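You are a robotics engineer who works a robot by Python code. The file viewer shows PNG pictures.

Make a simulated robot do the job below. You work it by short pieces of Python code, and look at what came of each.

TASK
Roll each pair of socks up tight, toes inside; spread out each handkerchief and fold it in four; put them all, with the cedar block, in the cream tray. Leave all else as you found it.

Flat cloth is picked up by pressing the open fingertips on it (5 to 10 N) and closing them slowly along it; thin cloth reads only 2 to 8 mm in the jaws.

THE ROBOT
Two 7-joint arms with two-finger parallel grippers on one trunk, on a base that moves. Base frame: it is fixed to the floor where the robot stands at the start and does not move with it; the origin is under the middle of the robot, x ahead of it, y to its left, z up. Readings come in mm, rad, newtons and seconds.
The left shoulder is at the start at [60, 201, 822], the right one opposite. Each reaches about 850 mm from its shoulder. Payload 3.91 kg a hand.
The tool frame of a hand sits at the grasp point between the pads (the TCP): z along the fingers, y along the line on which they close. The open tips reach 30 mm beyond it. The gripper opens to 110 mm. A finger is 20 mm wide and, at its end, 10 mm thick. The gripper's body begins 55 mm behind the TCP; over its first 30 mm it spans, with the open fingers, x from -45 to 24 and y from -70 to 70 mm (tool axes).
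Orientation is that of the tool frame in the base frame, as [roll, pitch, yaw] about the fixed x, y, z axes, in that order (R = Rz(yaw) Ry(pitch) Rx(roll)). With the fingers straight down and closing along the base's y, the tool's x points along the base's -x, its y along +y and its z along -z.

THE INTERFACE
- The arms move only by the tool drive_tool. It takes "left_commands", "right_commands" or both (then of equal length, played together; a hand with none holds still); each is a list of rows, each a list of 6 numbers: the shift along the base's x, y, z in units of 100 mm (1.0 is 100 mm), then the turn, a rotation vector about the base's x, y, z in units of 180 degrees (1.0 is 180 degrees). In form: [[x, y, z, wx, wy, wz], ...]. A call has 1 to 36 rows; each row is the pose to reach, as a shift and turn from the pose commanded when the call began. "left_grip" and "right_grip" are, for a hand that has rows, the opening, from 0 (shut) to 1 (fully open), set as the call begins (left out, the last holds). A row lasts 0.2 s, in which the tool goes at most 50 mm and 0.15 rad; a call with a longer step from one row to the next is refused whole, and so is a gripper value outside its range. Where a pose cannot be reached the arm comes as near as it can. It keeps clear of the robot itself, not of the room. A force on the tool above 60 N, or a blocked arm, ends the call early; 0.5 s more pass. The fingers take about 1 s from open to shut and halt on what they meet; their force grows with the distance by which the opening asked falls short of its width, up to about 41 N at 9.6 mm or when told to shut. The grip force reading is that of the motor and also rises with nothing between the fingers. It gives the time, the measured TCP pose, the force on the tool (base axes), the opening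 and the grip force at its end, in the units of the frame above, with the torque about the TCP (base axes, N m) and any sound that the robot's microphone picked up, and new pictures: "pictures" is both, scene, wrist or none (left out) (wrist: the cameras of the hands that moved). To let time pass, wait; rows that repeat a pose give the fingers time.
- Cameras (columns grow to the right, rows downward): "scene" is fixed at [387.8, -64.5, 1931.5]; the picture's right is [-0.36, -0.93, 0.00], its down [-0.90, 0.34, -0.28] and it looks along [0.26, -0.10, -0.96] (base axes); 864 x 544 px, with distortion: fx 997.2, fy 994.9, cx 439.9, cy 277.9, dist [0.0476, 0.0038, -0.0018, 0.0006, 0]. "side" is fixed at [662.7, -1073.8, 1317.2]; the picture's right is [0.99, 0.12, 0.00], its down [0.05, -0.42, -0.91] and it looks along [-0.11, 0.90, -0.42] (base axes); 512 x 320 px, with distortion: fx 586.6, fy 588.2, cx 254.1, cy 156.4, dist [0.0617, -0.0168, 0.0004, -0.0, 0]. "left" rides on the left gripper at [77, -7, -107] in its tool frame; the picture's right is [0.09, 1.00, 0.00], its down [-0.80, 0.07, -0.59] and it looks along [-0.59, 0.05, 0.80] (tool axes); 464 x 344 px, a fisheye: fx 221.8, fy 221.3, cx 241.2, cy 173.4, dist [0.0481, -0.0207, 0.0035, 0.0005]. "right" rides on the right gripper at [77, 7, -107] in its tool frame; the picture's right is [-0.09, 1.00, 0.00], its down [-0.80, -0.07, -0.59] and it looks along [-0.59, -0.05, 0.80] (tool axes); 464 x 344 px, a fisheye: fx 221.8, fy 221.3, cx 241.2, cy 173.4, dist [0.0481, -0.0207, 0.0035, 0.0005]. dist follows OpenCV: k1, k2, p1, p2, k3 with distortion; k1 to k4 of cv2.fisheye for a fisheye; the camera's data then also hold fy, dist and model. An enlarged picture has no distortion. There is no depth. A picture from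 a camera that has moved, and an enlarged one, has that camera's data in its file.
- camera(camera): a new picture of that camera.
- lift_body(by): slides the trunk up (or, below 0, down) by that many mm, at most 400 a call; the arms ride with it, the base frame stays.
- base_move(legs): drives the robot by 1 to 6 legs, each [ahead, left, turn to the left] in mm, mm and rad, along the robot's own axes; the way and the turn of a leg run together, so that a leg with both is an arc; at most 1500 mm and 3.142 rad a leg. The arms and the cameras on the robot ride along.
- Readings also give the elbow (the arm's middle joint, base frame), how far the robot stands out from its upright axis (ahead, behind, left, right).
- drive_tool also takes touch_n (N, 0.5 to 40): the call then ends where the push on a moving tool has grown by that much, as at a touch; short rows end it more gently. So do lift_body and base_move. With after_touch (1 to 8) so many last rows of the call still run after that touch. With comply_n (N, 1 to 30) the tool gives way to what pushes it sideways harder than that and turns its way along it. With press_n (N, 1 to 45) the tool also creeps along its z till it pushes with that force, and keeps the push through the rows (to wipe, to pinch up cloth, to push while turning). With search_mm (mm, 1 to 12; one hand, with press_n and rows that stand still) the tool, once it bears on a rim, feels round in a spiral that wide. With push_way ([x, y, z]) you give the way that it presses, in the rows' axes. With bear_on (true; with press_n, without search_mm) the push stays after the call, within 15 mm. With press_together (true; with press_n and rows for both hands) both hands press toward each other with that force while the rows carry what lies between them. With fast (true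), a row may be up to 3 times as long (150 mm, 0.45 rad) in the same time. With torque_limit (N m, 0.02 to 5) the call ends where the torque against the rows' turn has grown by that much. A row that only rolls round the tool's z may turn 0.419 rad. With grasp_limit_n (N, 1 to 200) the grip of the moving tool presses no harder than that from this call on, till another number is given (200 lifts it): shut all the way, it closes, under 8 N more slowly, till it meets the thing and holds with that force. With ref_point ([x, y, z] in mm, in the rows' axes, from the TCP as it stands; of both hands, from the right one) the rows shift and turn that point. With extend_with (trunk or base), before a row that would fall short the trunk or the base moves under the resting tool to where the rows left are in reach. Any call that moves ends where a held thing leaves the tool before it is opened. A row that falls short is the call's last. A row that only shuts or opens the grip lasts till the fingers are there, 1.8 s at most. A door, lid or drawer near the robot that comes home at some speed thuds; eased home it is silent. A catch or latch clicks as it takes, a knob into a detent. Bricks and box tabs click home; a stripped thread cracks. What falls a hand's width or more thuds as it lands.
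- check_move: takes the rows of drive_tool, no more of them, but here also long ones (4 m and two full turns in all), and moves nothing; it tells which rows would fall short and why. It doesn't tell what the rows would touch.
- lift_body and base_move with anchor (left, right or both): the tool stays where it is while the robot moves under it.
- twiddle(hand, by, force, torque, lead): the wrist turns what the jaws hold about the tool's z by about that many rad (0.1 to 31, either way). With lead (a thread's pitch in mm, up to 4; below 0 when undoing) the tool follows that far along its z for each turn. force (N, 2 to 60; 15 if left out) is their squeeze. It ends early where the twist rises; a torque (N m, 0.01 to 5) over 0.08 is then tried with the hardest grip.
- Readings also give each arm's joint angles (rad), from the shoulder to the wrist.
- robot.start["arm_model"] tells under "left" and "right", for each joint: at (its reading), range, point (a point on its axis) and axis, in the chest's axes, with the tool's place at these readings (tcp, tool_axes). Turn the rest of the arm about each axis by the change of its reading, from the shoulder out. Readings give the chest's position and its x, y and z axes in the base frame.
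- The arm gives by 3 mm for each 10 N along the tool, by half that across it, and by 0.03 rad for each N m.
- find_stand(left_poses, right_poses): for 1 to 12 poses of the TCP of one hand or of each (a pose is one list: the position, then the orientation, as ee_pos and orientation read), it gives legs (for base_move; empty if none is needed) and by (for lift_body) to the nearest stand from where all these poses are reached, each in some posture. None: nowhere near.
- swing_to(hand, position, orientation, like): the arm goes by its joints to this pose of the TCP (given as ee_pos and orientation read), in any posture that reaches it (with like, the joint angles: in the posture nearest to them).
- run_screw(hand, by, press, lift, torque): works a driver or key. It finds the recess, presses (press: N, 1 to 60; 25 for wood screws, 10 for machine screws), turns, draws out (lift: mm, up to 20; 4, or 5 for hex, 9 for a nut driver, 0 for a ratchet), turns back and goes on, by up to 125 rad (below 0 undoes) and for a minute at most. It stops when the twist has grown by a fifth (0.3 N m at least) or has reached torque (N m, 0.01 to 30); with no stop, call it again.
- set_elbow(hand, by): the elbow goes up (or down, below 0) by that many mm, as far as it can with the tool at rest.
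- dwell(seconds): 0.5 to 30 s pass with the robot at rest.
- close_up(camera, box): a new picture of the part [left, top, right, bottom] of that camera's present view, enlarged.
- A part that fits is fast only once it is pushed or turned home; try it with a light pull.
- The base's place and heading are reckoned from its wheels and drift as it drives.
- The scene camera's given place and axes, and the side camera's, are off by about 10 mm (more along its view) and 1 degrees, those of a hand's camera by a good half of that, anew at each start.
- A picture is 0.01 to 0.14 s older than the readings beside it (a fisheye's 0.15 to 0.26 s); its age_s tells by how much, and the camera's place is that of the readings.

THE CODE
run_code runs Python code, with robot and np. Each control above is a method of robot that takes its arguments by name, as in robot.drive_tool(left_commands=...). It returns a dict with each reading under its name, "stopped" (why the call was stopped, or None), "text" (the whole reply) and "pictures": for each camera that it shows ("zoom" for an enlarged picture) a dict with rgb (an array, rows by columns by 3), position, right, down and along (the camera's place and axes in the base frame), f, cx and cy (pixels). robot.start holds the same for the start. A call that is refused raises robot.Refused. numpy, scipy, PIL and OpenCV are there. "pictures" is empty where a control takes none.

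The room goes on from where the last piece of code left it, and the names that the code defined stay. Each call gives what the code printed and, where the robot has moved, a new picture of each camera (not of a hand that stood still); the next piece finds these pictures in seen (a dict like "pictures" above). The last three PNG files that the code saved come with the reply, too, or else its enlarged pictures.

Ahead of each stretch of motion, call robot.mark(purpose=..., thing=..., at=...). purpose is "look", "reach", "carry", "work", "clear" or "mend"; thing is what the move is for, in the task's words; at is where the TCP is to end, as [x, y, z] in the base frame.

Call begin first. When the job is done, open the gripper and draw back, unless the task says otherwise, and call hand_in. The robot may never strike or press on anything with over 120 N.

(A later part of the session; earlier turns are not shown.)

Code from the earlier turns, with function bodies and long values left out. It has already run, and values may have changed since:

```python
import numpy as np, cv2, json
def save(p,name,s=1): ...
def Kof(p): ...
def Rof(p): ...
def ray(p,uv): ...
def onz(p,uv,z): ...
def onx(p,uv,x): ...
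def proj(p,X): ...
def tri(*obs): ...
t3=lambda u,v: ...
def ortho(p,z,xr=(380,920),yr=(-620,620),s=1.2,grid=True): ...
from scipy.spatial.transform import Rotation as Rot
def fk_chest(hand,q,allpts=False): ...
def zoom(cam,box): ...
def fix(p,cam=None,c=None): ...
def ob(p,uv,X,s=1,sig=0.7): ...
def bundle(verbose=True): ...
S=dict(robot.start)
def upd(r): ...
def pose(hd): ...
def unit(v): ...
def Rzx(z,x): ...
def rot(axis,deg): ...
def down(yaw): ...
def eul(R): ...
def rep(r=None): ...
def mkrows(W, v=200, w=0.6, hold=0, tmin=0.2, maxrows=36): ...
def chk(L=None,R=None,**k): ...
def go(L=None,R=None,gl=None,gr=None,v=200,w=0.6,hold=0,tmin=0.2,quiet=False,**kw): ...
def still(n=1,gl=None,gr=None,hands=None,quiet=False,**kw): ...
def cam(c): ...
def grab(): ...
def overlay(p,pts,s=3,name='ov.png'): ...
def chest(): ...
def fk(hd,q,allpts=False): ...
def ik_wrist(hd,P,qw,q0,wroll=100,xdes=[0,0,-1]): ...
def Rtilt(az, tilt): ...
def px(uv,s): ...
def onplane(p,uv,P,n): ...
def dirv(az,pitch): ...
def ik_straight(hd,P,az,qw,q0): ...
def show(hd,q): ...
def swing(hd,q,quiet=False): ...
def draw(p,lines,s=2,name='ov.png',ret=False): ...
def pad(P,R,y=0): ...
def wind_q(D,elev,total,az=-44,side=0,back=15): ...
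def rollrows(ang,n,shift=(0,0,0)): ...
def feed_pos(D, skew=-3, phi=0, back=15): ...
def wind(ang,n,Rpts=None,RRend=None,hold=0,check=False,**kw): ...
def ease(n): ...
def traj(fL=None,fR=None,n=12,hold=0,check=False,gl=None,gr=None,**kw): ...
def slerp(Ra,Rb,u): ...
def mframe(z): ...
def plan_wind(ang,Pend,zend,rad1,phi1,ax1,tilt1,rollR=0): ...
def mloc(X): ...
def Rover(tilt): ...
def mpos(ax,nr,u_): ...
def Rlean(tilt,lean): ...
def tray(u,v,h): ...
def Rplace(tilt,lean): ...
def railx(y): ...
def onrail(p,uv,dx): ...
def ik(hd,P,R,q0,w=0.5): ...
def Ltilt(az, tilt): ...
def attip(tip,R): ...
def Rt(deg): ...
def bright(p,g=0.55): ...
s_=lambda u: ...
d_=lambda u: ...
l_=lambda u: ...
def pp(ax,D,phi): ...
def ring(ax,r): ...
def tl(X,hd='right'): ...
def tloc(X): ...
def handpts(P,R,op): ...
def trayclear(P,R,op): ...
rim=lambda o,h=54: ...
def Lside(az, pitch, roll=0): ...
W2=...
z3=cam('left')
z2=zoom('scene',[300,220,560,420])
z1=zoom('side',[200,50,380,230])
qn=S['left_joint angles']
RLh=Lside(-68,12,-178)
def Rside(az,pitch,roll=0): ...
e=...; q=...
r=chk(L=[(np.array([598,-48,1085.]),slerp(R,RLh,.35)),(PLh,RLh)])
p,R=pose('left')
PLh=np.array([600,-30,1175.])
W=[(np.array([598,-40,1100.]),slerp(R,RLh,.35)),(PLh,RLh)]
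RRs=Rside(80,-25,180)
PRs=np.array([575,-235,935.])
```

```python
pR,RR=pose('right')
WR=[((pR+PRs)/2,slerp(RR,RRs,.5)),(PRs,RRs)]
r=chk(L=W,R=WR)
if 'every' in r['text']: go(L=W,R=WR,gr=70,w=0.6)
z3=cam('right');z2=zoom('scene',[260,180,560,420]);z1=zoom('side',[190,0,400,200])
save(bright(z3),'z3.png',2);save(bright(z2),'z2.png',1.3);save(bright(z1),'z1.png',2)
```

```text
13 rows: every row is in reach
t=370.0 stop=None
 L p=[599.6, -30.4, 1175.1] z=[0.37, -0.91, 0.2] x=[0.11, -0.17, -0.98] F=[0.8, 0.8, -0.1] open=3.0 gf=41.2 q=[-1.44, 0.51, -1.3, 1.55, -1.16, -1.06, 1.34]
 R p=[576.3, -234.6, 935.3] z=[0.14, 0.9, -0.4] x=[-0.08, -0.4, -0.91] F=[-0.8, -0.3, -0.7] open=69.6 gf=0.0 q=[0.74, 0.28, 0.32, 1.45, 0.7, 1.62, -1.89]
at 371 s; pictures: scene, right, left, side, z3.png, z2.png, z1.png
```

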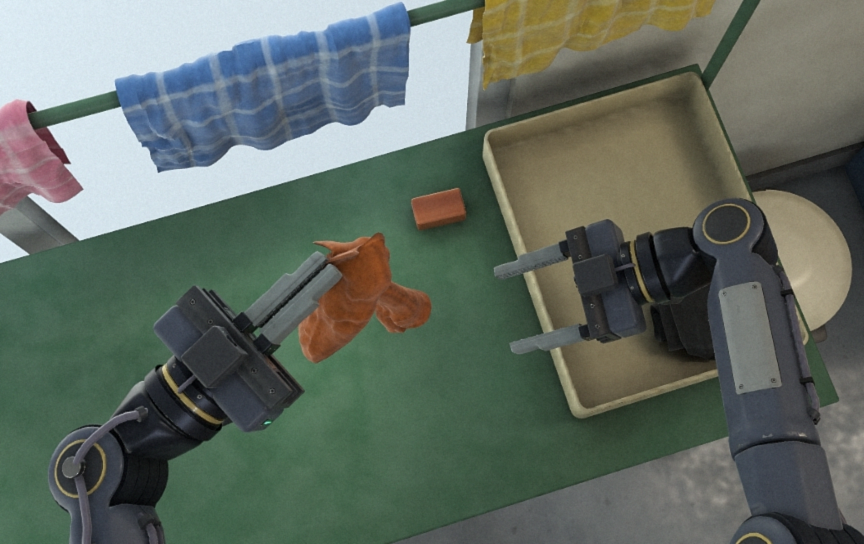

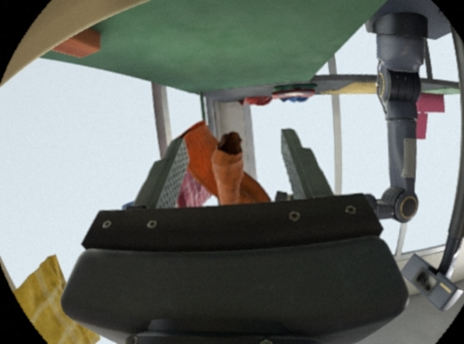

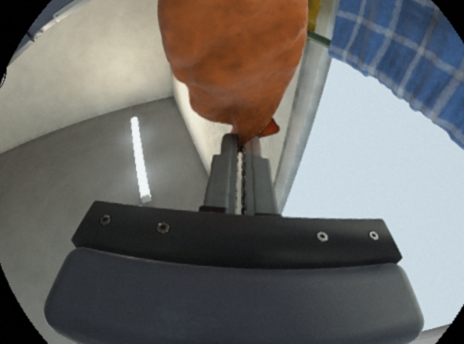

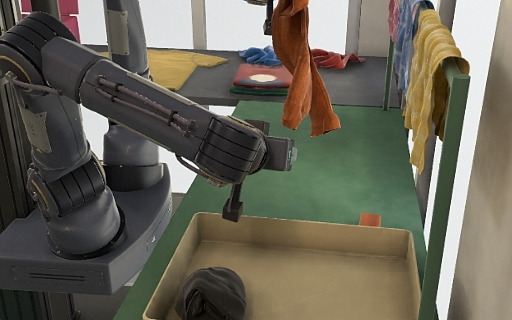

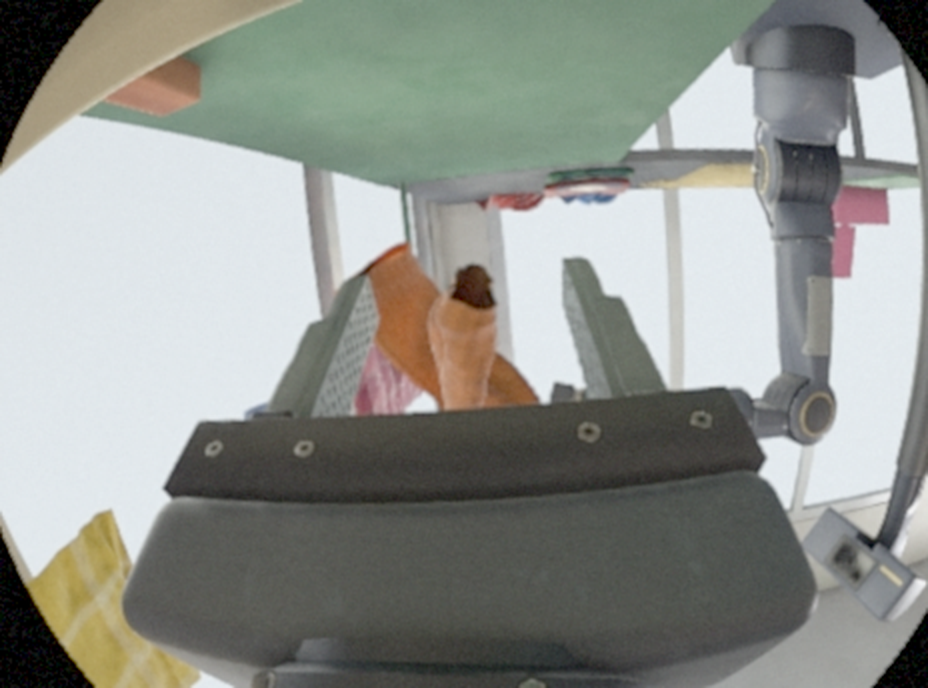

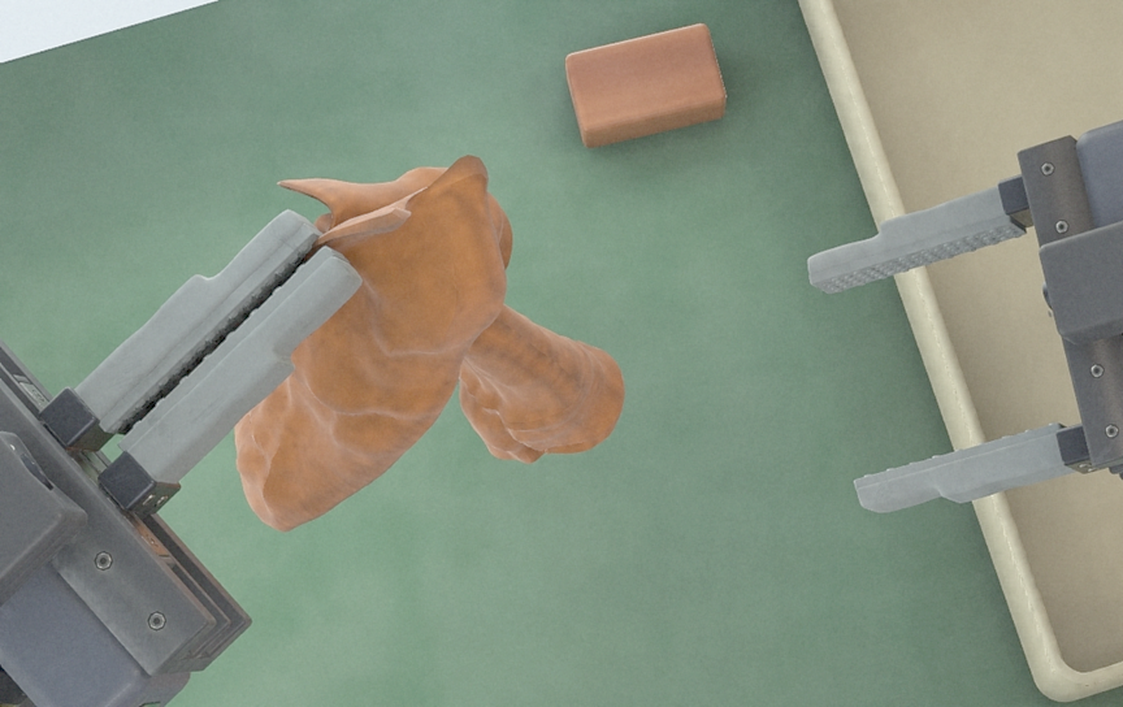

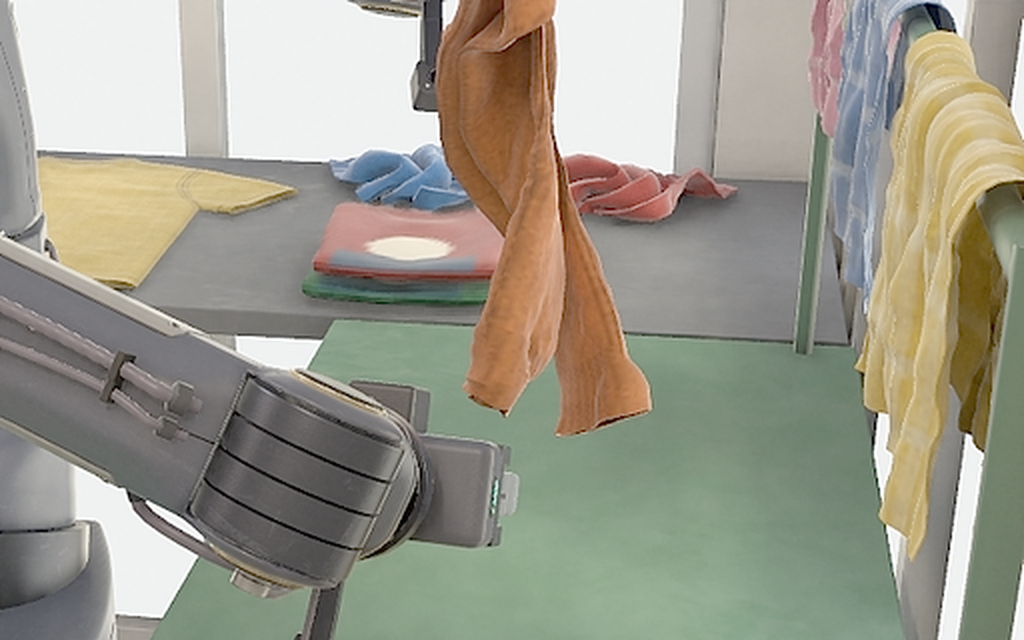

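```python
z3=zoom('left',[130,0,350,190]);z2=zoom('scene',[285,215,415,370]);z1=zoom('side',[240,0,370,145])
save(bright(z3),'z3.png',2);save(bright(z2),'z2.png',1.5);save(bright(z1),'z1.png',2.2)
print(z3['rgb'].shape,z2['rgb'].shape,z1['rgb'].shape)
```

```text
(464, 464, 3) (544, 864, 3) (320, 512, 3)
at 371 s; pictures: z3.png, z2.png, z1.png
```

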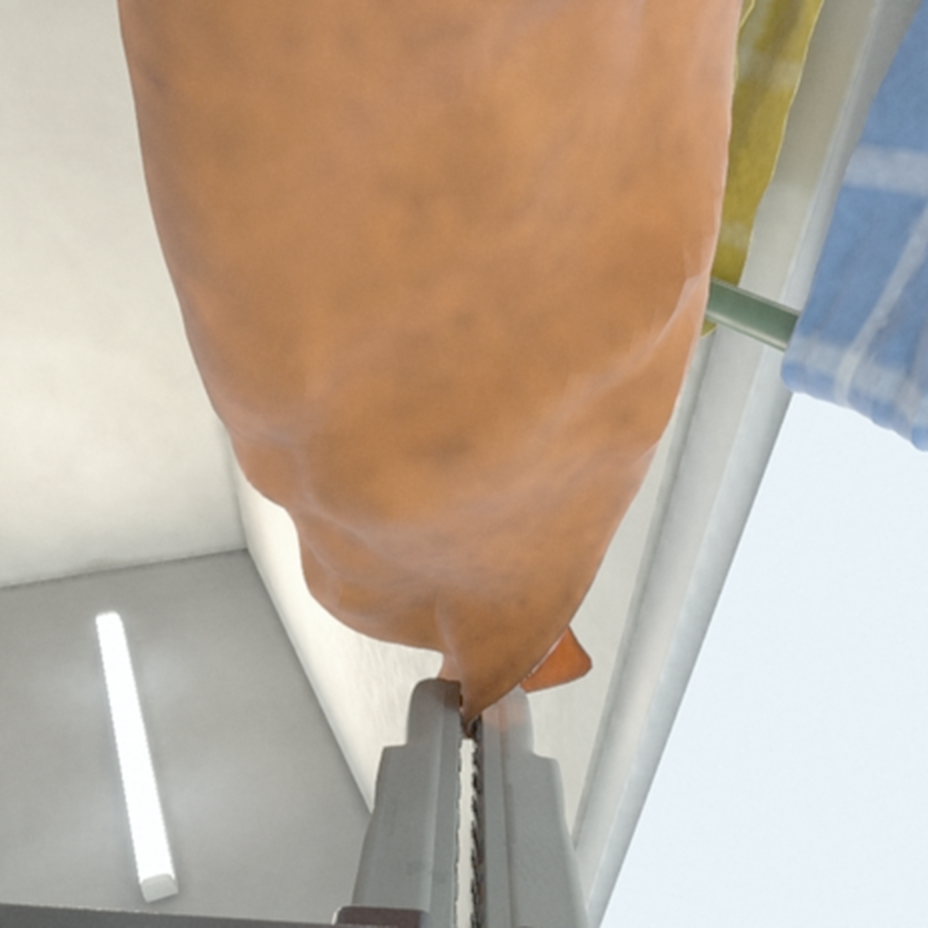

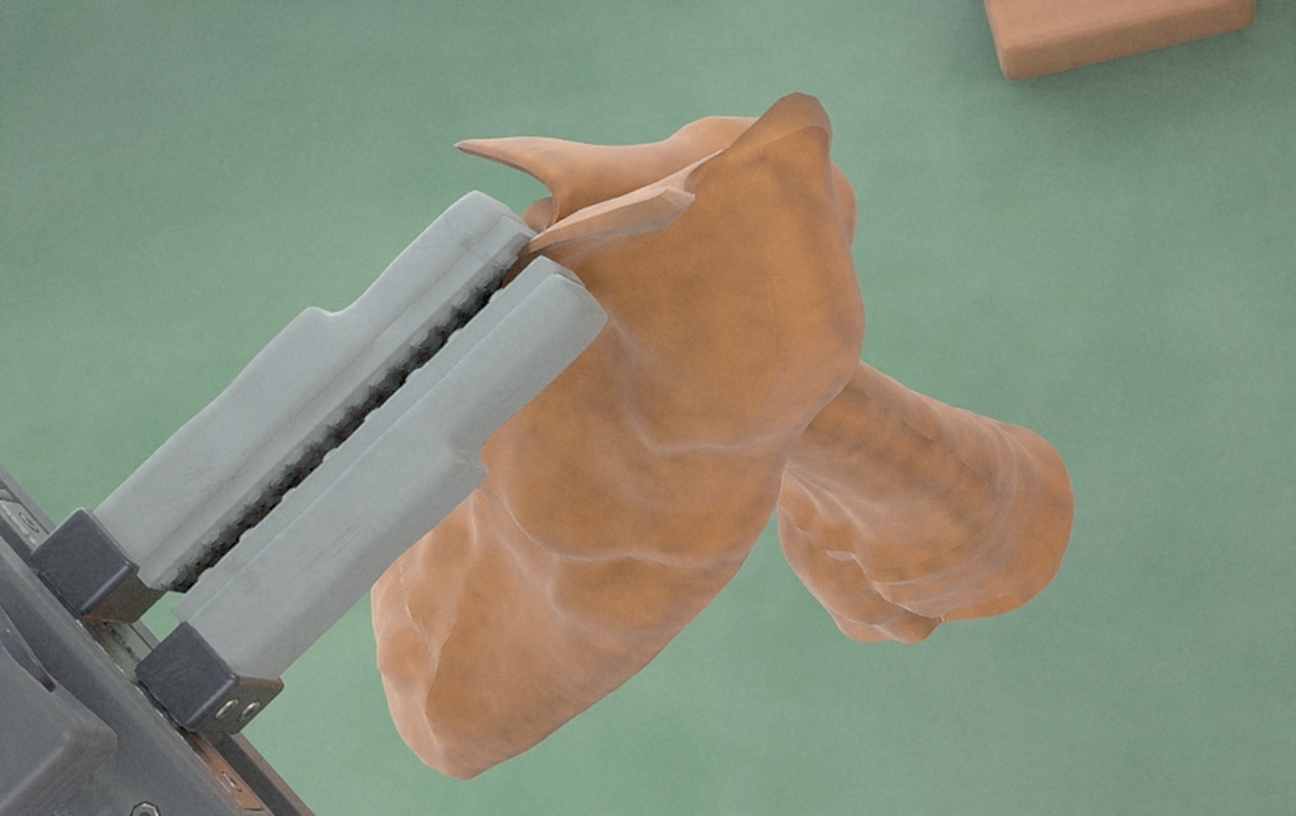

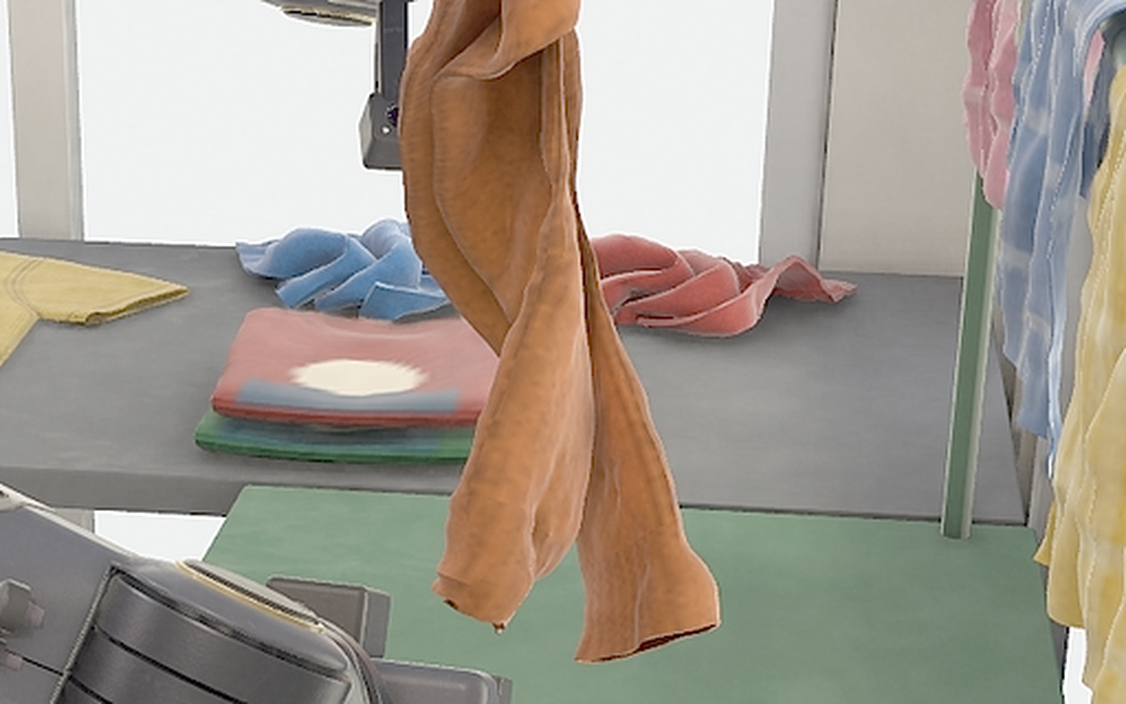

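```python
A=fix(z2);C=fix(z1)
def epi(pa,uv,pb,zs): return [(z,(proj(pb,onz(pa,uv,z))).round(0).tolist()) for z in zs]
for nm,a in[('heel tip',(465,778)),('heel side',(375,600)),('leg2 right',(1072,505)),('leg2 end',(905,640)),('toe1 far',(800,95)),('toe1 right',(862,330)),('toe2 corner',(458,147)),('behind',(850,205))]:
    print(nm,[(z,(proj(C,onz(A,px(a,1.5),z))*2.2).round(0).tolist(),onz(A,px(a,1.5),z)[:2].round(0).tolist()) for z in(900,930,960,1000,1040,1080,1120)])
zr=zoom('right',[150,100,310,215]);save(bright(zr)[::-1,::-1],'z3.png',2)
```

```text
heel tip [(900, [484.0, 581.0], [602.0, -7.0]), (930, [469.0, 512.0], [596.0, -8.0]), (960, [453.0, 442.0], [589.0, -10.0]), (1000, [432.0, 346.0], [580.0, -12.0]), (1040, [410.0, 247.0], [572.0, -15.0]), (1080, [388.0, 144.0], [563.0, -17.0]), (1120, [364.0, 38.0], [555.0, -19.0])]
heel side [(900, [584.0, 580.0], [642.0, -1.0]), (930, [567.0, 511.0], [635.0, -3.0]), (960, [550.0, 441.0], [627.0, -5.0]), (1000, [526.0, 345.0], [617.0, -7.0]), (1040, [501.0, 246.0], [607.0, -10.0]), (1080, [476.0, 143.0], [596.0, -12.0]), (1120, [450.0, 37.0], [586.0, -15.0])]
leg2 right [(900, [488.0, 713.0], [612.0, -138.0]), (930, [471.0, 634.0], [606.0, -136.0]), (960, [454.0, 553.0], [599.0, -134.0]), (1000, [431.0, 444.0], [590.0, -131.0]), (1040, [407.0, 331.0], [581.0, -128.0]), (1080, [382.0, 216.0], [572.0, -125.0]), (1120, [356.0, 97.0], [563.0, -122.0])]
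leg2 end [(900, [457.0, 668.0], [598.0, -97.0]), (930, [442.0, 592.0], [592.0, -97.0]), (960, [426.0, 516.0], [585.0, -96.0]), (1000, [404.0, 411.0], [577.0, -94.0]), (1040, [381.0, 303.0], [568.0, -93.0]), (1080, [358.0, 192.0], [560.0, -92.0]), (1120, [334.0, 77.0], [551.0, -90.0])]
toe1 far [(900, [764.0, 699.0], [713.0, -116.0]), (930, [742.0, 621.0], [703.0, -114.0]), (960, [719.0, 542.0], [693.0, -113.0]), (1000, [688.0, 433.0], [680.0, -111.0]), (1040, [656.0, 322.0], [667.0, -109.0]), (1080, [624.0, 208.0], [654.0, -107.0]), (1120, [590.0, 90.0], [641.0, -105.0])]
toe1 right [(900, [624.0, 688.0], [661.0, -111.0]), (930, [605.0, 611.0], [653.0, -109.0]), (960, [585.0, 533.0], [645.0, -108.0]), (1000, [558.0, 426.0], [634.0, -106.0]), (1040, [531.0, 315.0], [623.0, -105.0]), (1080, [502.0, 202.0], [612.0, -103.0]), (1120, [473.0, 86.0], [601.0, -101.0])]
toe2 corner [(900, [796.0, 630.0], [726.0, -46.0]), (930, [774.0, 557.0], [716.0, -47.0]), (960, [752.0, 483.0], [706.0, -48.0]), (1000, [722.0, 382.0], [693.0, -48.0]), (1040, [690.0, 277.0], [679.0, -49.0]), (1080, [658.0, 170.0], [666.0, -50.0]), (1120, [625.0, 59.0], [652.0, -50.0])]
behind [(900, [694.0, 698.0], [687.0, -117.0]), (930, [673.0, 620.0], [678.0, -116.0]), (960, [652.0, 541.0], [669.0, -114.0]), (1000, [623.0, 433.0], [657.0, -112.0]), (1040, [593.0, 322.0], [645.0, -110.0]), (1080, [562.0, 207.0], [633.0, -108.0]), (1120, [531.0, 90.0], [621.0, -106.0])]
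at 371 s; pictures: z3.png
```

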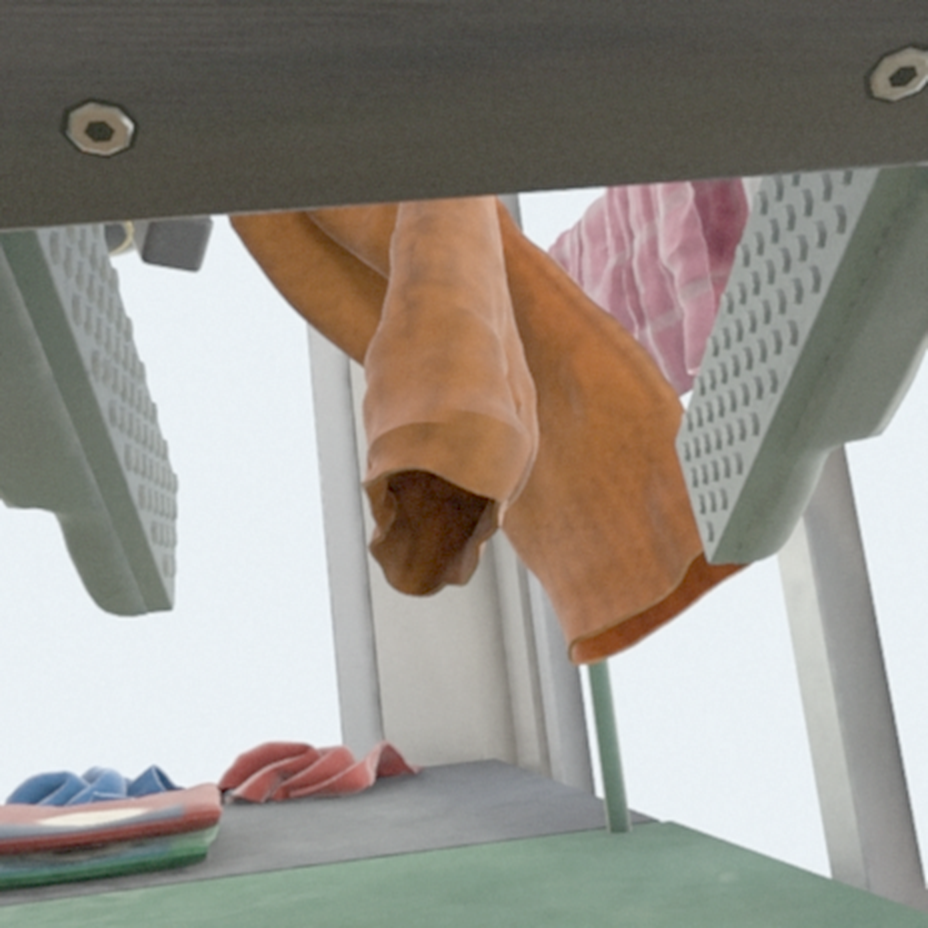

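```python
for P in([560,-80,1100],[560,0,1100],[520,-40,1100],[600,-40,1100]):
  for az in(-50,-60,-70):
    q=ik_straight('left',np.array(P,float),az,[-2.7,0,-3.0],[-1.2,0.4,-0.5,1.6,0,0,0]);p,R=fk('left',q);z=R[:,2];u_,n_=mframe(z)
    s='P%s az%d got az %.0f pitch %.0f err %.0f q%s phi(+x) %.0f |'%(P,az,np.degrees(np.arctan2(z[1],z[0])),np.degrees(np.arcsin(z[2])),np.linalg.norm(p-P),q[:4].round(2),np.degrees(np.arctan2(R[:,0]@n_,R[:,0]@u_)))
    for d in(0,15):
        Rr=Rzx(rot(u_,-d)@(-z),-u_);Pr=p+42*z-60*u_
        qr,e=ik('right',Pr,Rr,[0.7,0.3,0.3,1.4,0.7,1.6,-1.9]);s+=' d%d e%.0f q6 %.2f'%(d,e,qr[5])
    print(s)
```

```text
P[560, -80, 1100] az-50 got az -50 pitch -6 err 0 q[-1.02  0.21 -0.19  1.73] phi(+x) 135 | d0 e0 q6 1.96 d15 e0 q6 1.92
P[560, -80, 1100] az-60 got az -60 pitch -2 err 0 q[0.01 0.33 0.96 1.73] phi(+x) 120 | d0 e0 q6 1.96 d15 e0 q6 1.80
P[560, -80, 1100] az-70 got az -70 pitch 5 err 0 q[0.29 0.63 1.37 1.73] phi(+x) 103 | d0 e0 q6 1.91 d15 e0 q6 1.70
P[560, 0, 1100] az-50 got az -50 pitch -3 err 0 q[0.64 0.13 1.43 1.87] phi(+x) 125 | d0 e0 q6 1.96 d15 e0 q6 1.74
P[560, 0, 1100] az-60 got az -60 pitch 2 err 0 q[0.7  0.44 1.6  1.87] phi(+x) 111 | d0 e0 q6 1.85 d15 e0 q6 1.61
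P[560, 0, 1100] az-70 got az -70 pitch 12 err 0 q[0.65 0.81 1.7  1.87] phi(+x) 94 | d0 e0 q6 1.74 d15 e0 q6 1.50
P[520, -40, 1100] az-50 got az -50 pitch -5 err 0 q[-1.78  0.06 -0.95  1.89] phi(+x) 136 | d0 e0 q6 1.96 d15 e0 q6 1.82
P[520, -40, 1100] az-60 got az -60 pitch -2 err 0 q[0.54 0.24 1.48 1.89] phi(+x) 122 | d0 e0 q6 1.90 d15 e0 q6 1.72
P[520, -40, 1100] az-70 got az -70 pitch 5 err 0 q[0.56 0.56 1.61 1.89] phi(+x) 107 | d0 e0 q6 1.81 d15 e0 q6 1.63
P[600, -40, 1100] az-50 got az -50 pitch -4 err 0 q[-0.19  0.23  0.6   1.72] phi(+x) 125 | d0 e0 q6 1.96 d15 e0 q6 1.86
P[600, -40, 1100] az-60 got az -60 pitch 2 err 0 q[0.34 0.49 1.26 1.72] phi(+x) 109 | d0 e0 q6 1.96 d15 e0 q6 1.72
P[600, -40, 1100] az-70 got az -70 pitch 12 err 0 q[0.44 0.87 1.55 1.72] phi(+x) 89 | d0 e0 q6 1.88 d15 e0 q6 1.61
at 371 s; pictures: none, as the robot has not moved
```

```python
p,R=pose('left');pR,RR=pose('right')
Rp=Rside(86,-8,180);Pp=np.array([622,-165,1060.])
WL=[(p+np.array([0,0,-78.]),R)];WR=[(Pp,Rp)]
r=chk(L=WL,R=WR)
if 'every' in r['text']:
    robot.mark(purpose='mend',thing='orange socks (hold the feet for a deeper grip on the toes)',at=[625.,-78.,1052.])
    go(L=WL,R=WR,gr=100,v=110)
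z3=cam('right');z2=zoom('scene',[300,220,470,380]);z1=zoom('side',[230,0,370,150])
save(bright(z3)[::-1,::-1],'z3.png',2);save(bright(z2),'z2.png',1.5);save(bright(z1),'z1.png',2.2)
```

```text
6 rows: every row is in reach
t=374.2 stop=None
 L p=[599.3, -30.4, 1097.5] z=[0.37, -0.91, 0.2] x=[0.11, -0.17, -0.98] F=[0.6, 0.8, -0.3] open=3.0 gf=40.7 q=[-1.39, 0.56, -1.25, 1.76, -1.01, -1.18, 1.1]
 R p=[622.4, -164.9, 1058.9] z=[0.07, 0.99, -0.15] x=[-0.01, -0.15, -0.99] F=[-0.8, -0.2, -1.3] open=99.7 gf=0.2 q=[0.6, 0.38, 0.5, 1.19, 0.9, 1.64, -1.59]
at 374 s; pictures: scene, right, left, side, z3.png, z2.png, z1.png
```

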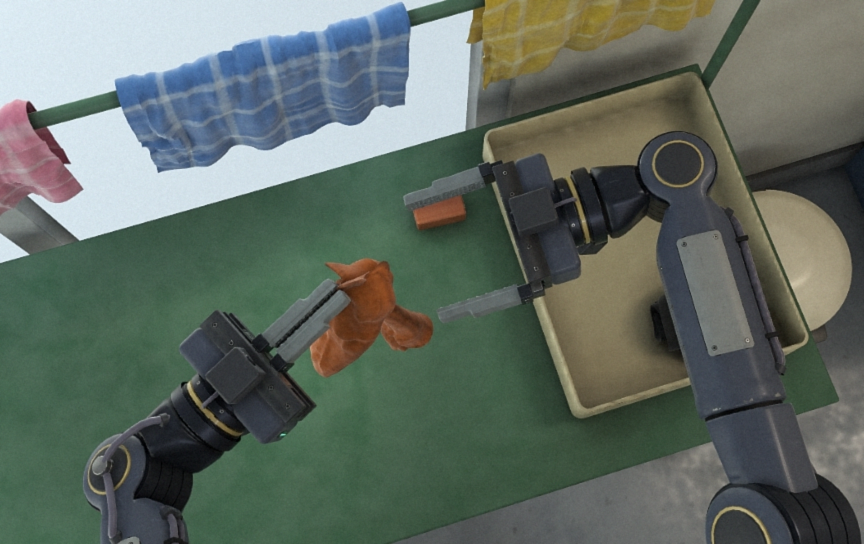

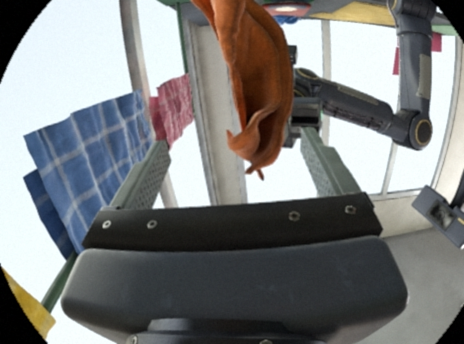

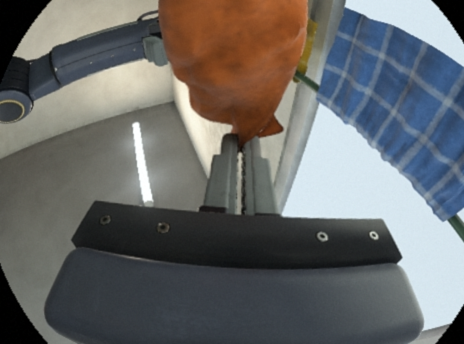

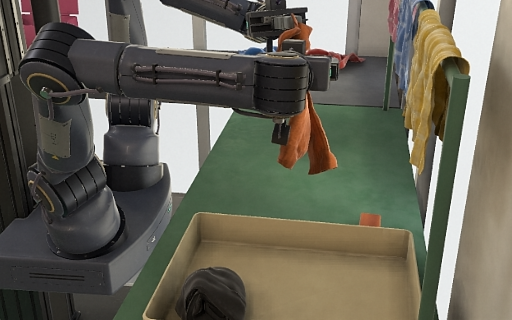

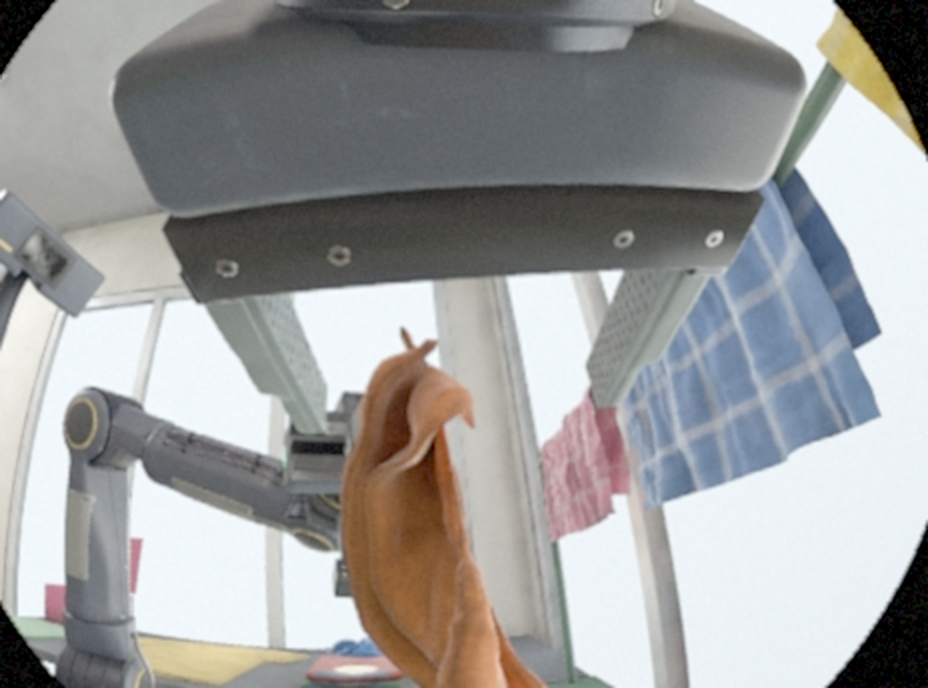

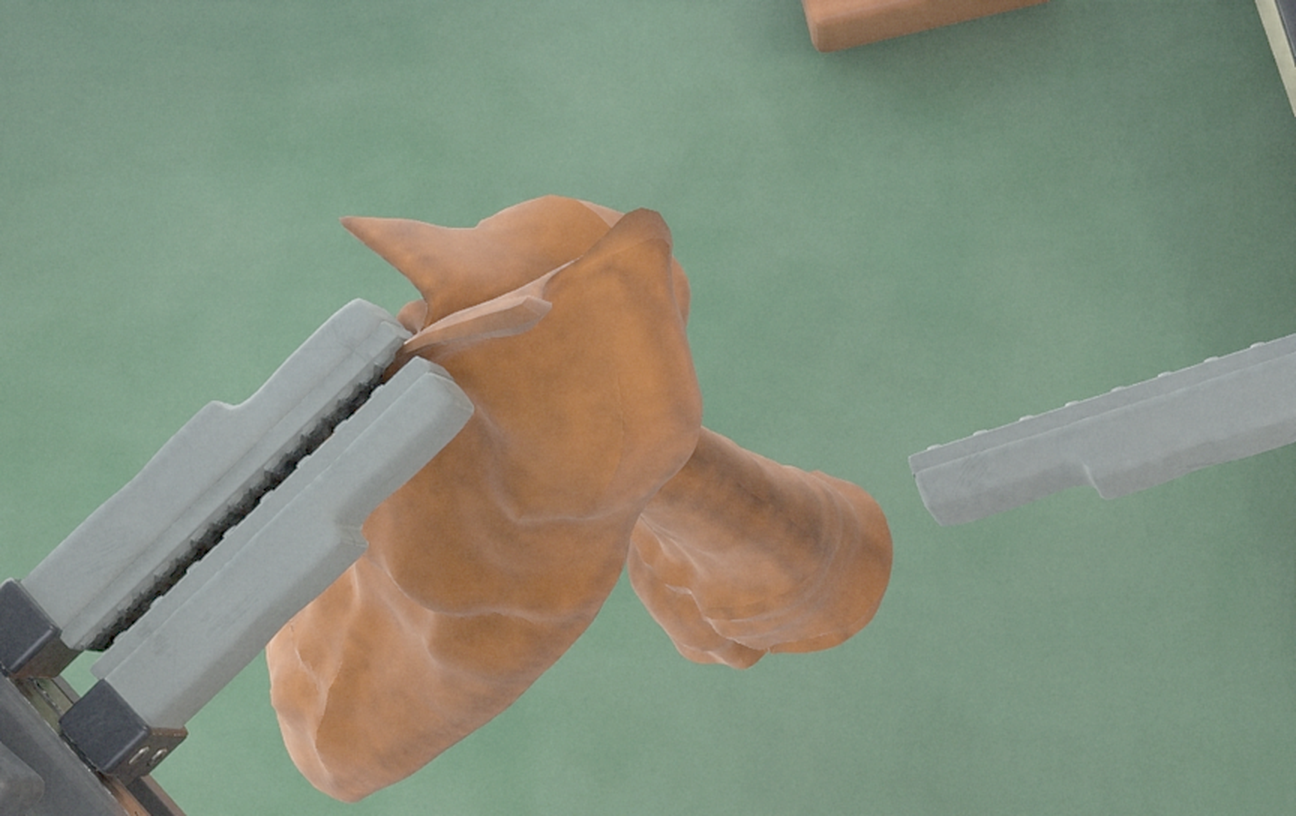

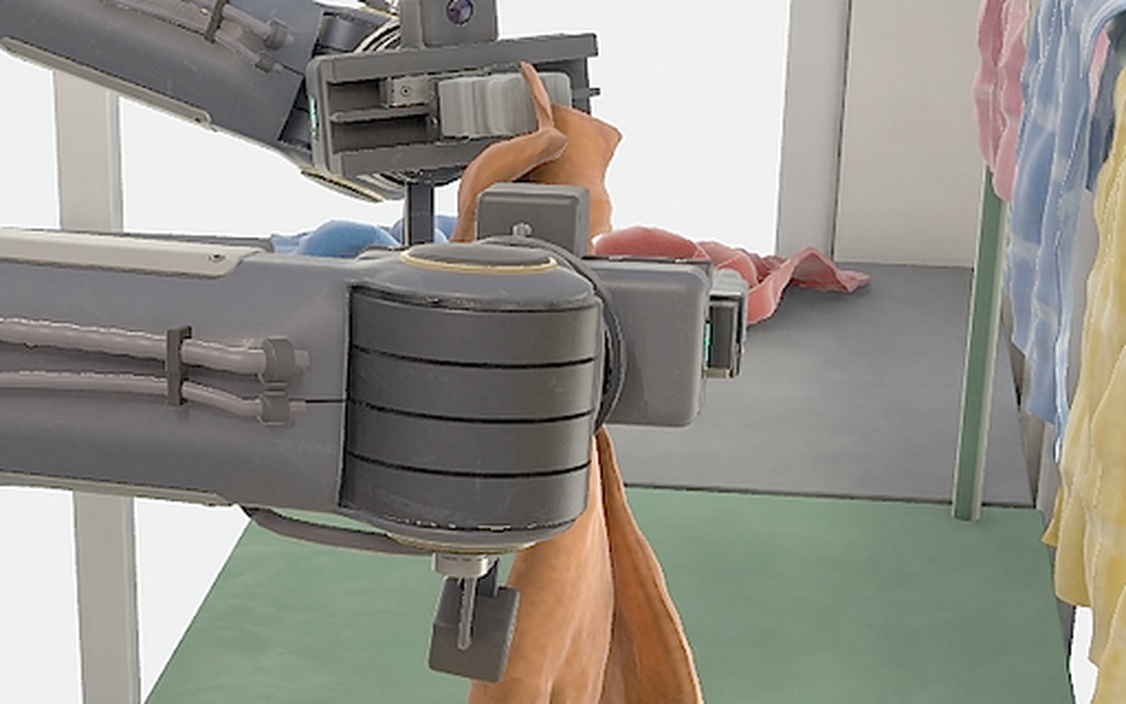

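```python
zr=zoom('right',[200,60,320,190]);im=bright(zr)[::-1,::-1];save(im,'z3.png',2)
A=fix(z2);C=fix(z1)
for nm,a,b in[('outer toe top',(545,302),(526,64)),('outer toe heel corner',(655,212),(563,143)),('inner toe corner',(342,218),(620,135)),('inner far',(555,197),(612,215))]:
    X,e=tri((A,px(a,1.5)),(C,px(b,2.2)));print(nm,X,e,(928-proj(fix(zr),X)*2).round(0))
p,R=pose('left');print(p+30*R[:,2],(928-proj(fix(zr),p+30*R[:,2])*2).round(0))
```

```text
outer toe top [ 607.8  -80.  1122.6] [1.1, 1.1] [478.  43.]
outer toe heel corner [ 622.8 -103.  1099.2] [1.2, 1.2] [585.  93.]
inner toe corner [ 642.3  -53.  1091.3] [0.8, 0.8] [679. 262.]
inner far [ 640.5  -88.8 1069.7] [1.5, 1.5] [712. 305.]
[ 610.40092059  -57.62125863 1103.48102338] [498. 199.]
at 374 s; pictures: z3.png
```

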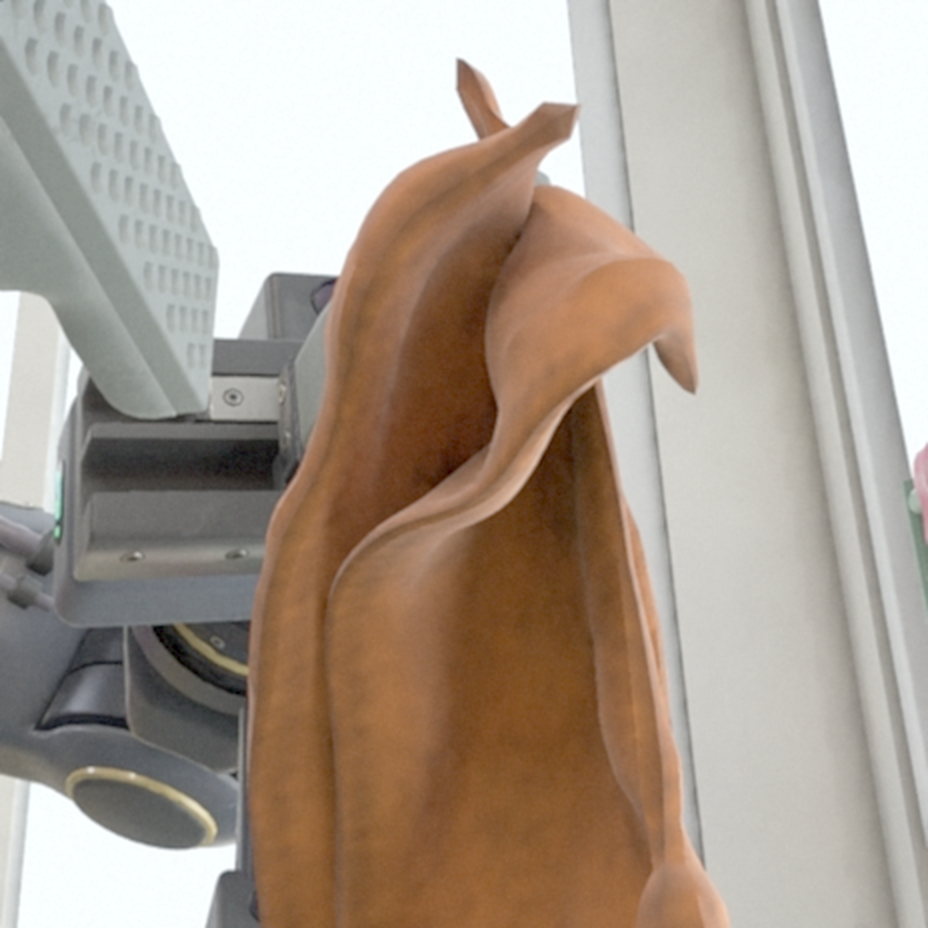

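```python
B=fix(zr)
def match(pa,ptsA,sa,pb,uvb):
    P=np.array(ptsA,float);P=np.vstack([np.linspace(a,b,15) for a,b in zip(P[:-1],P[1:])]);best=None
    for uv in P:
        X,e=tri((pa,px(uv,sa)),(pb,uvb))
        if best is None or e[0]<best[1][0]: best=(X,e)
    return best
sil=[(655,212),(675,280),(690,370),(700,430),(640,510),(600,610),(480,720),(350,800)]
for uv in[(440,230),(380,350),(340,480),(290,560),(280,700),(280,900)]:
    print(uv,match(A,sil,1.5,B,px((928-uv[0],928-uv[1]),2)))
# instep edge: right camera against left camera's right silhouette
zl=zoom('left',[130,0,350,190]);Lc=fix(zl);save(bright(zl),'z1.png',2)
sl=[(475,720),(560,630),(610,540),(660,440),(705,320),(725,180),(740,10)]
for uv in[(595,400),(620,520),(640,650),(665,800)]:
    print(uv,match(Lc,sl,2,B,px((928-uv[0],928-uv[1]),2)))
```

```text
(440, 230) (array([ 600.2, -100.5, 1079.1]), [0.2, 0.2])
(380, 350) (array([ 591.5,  -97.9, 1062.7]), [0.0, 0.0])
(340, 480) (array([ 584.7,  -83.9, 1048.6]), [0.0, 0.0])
(290, 560) (array([ 577.1,  -75.9, 1039.6]), [0.2, 0.2])
(280, 700) (array([ 574.6,  -66.6, 1022. ]), [0.0, 0.0])
(280, 900) (array([573.1, -50.9, 996.7]), [0.1, 0.1])
(595, 400) (array([ 625.7,  -45.3, 1069.1]), [0.0, 0.0])
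(620, 520) (array([ 628.7,  -40.3, 1049. ]), [0.2, 0.2])
(640, 650) (array([ 630.4,  -36. , 1028.3]), [0.0, 0.0])
(665, 800) (array([ 631.5,  -41.3, 1005. ]), [0.1, 0.1])
at 374 s; pictures: z1.png
```

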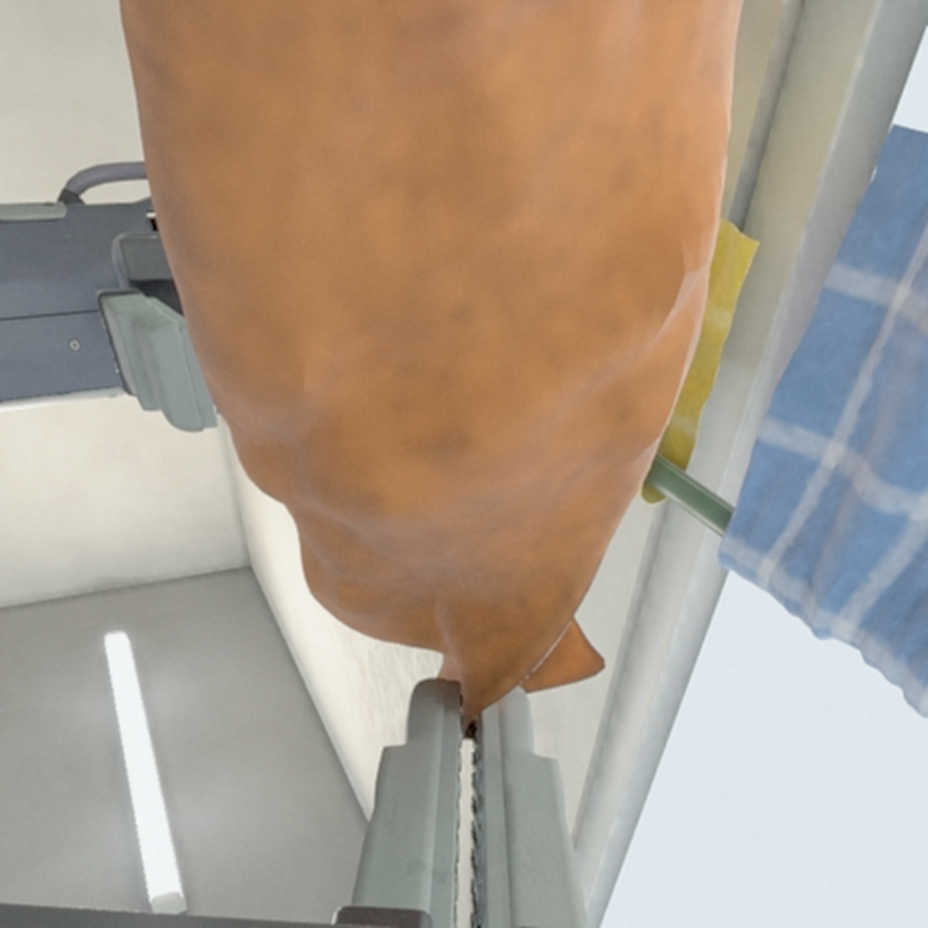

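```python
Rp=Rside(60,-6,180);tipp=np.array([606,-50,1042.]);Pp=attip(tipp,Rp)[0]
W=[(Pp-55*Rp[:,2]+np.array([6,-6,0]),slerp(pose('right')[1],Rp,.9)),(Pp,Rp)]
r=chk(R=W)
if 'every' in r['text']:
    go(R=W,gr=66,v=90,quiet=True)
    still(1,gr=18)
z3=zoom('right',[160,40,330,215]);z2=zoom('scene',[300,220,470,380]);z1=zoom('side',[230,0,370,150])
save(bright(z3)[::-1,::-1],'z3.png',2);save(bright(z2),'z2.png',1.5);save(bright(z1),'z1.png',2.2)
```

```text
6 rows: every row is in reach
t=377.4 stop=None
 L p=[599.6, -30.5, 1097.5] z=[0.37, -0.91, 0.2] x=[0.11, -0.17, -0.98] F=[0.4, 0.8, -0.1] open=3.0 gf=40.6 q=[-1.39, 0.57, -1.25, 1.75, -1.0, -1.18, 1.1]
 R p=[591.5, -75.4, 1046.0] z=[0.49, 0.86, -0.1] x=[-0.05, -0.09, -0.99] F=[-0.9, -0.7, -1.5] open=17.8 gf=0.2 q=[0.62, -0.03, 0.56, 1.83, 1.25, 1.03, -1.78]
at 378 s; pictures: scene, right, side, z3.png, z2.png, z1.png
```

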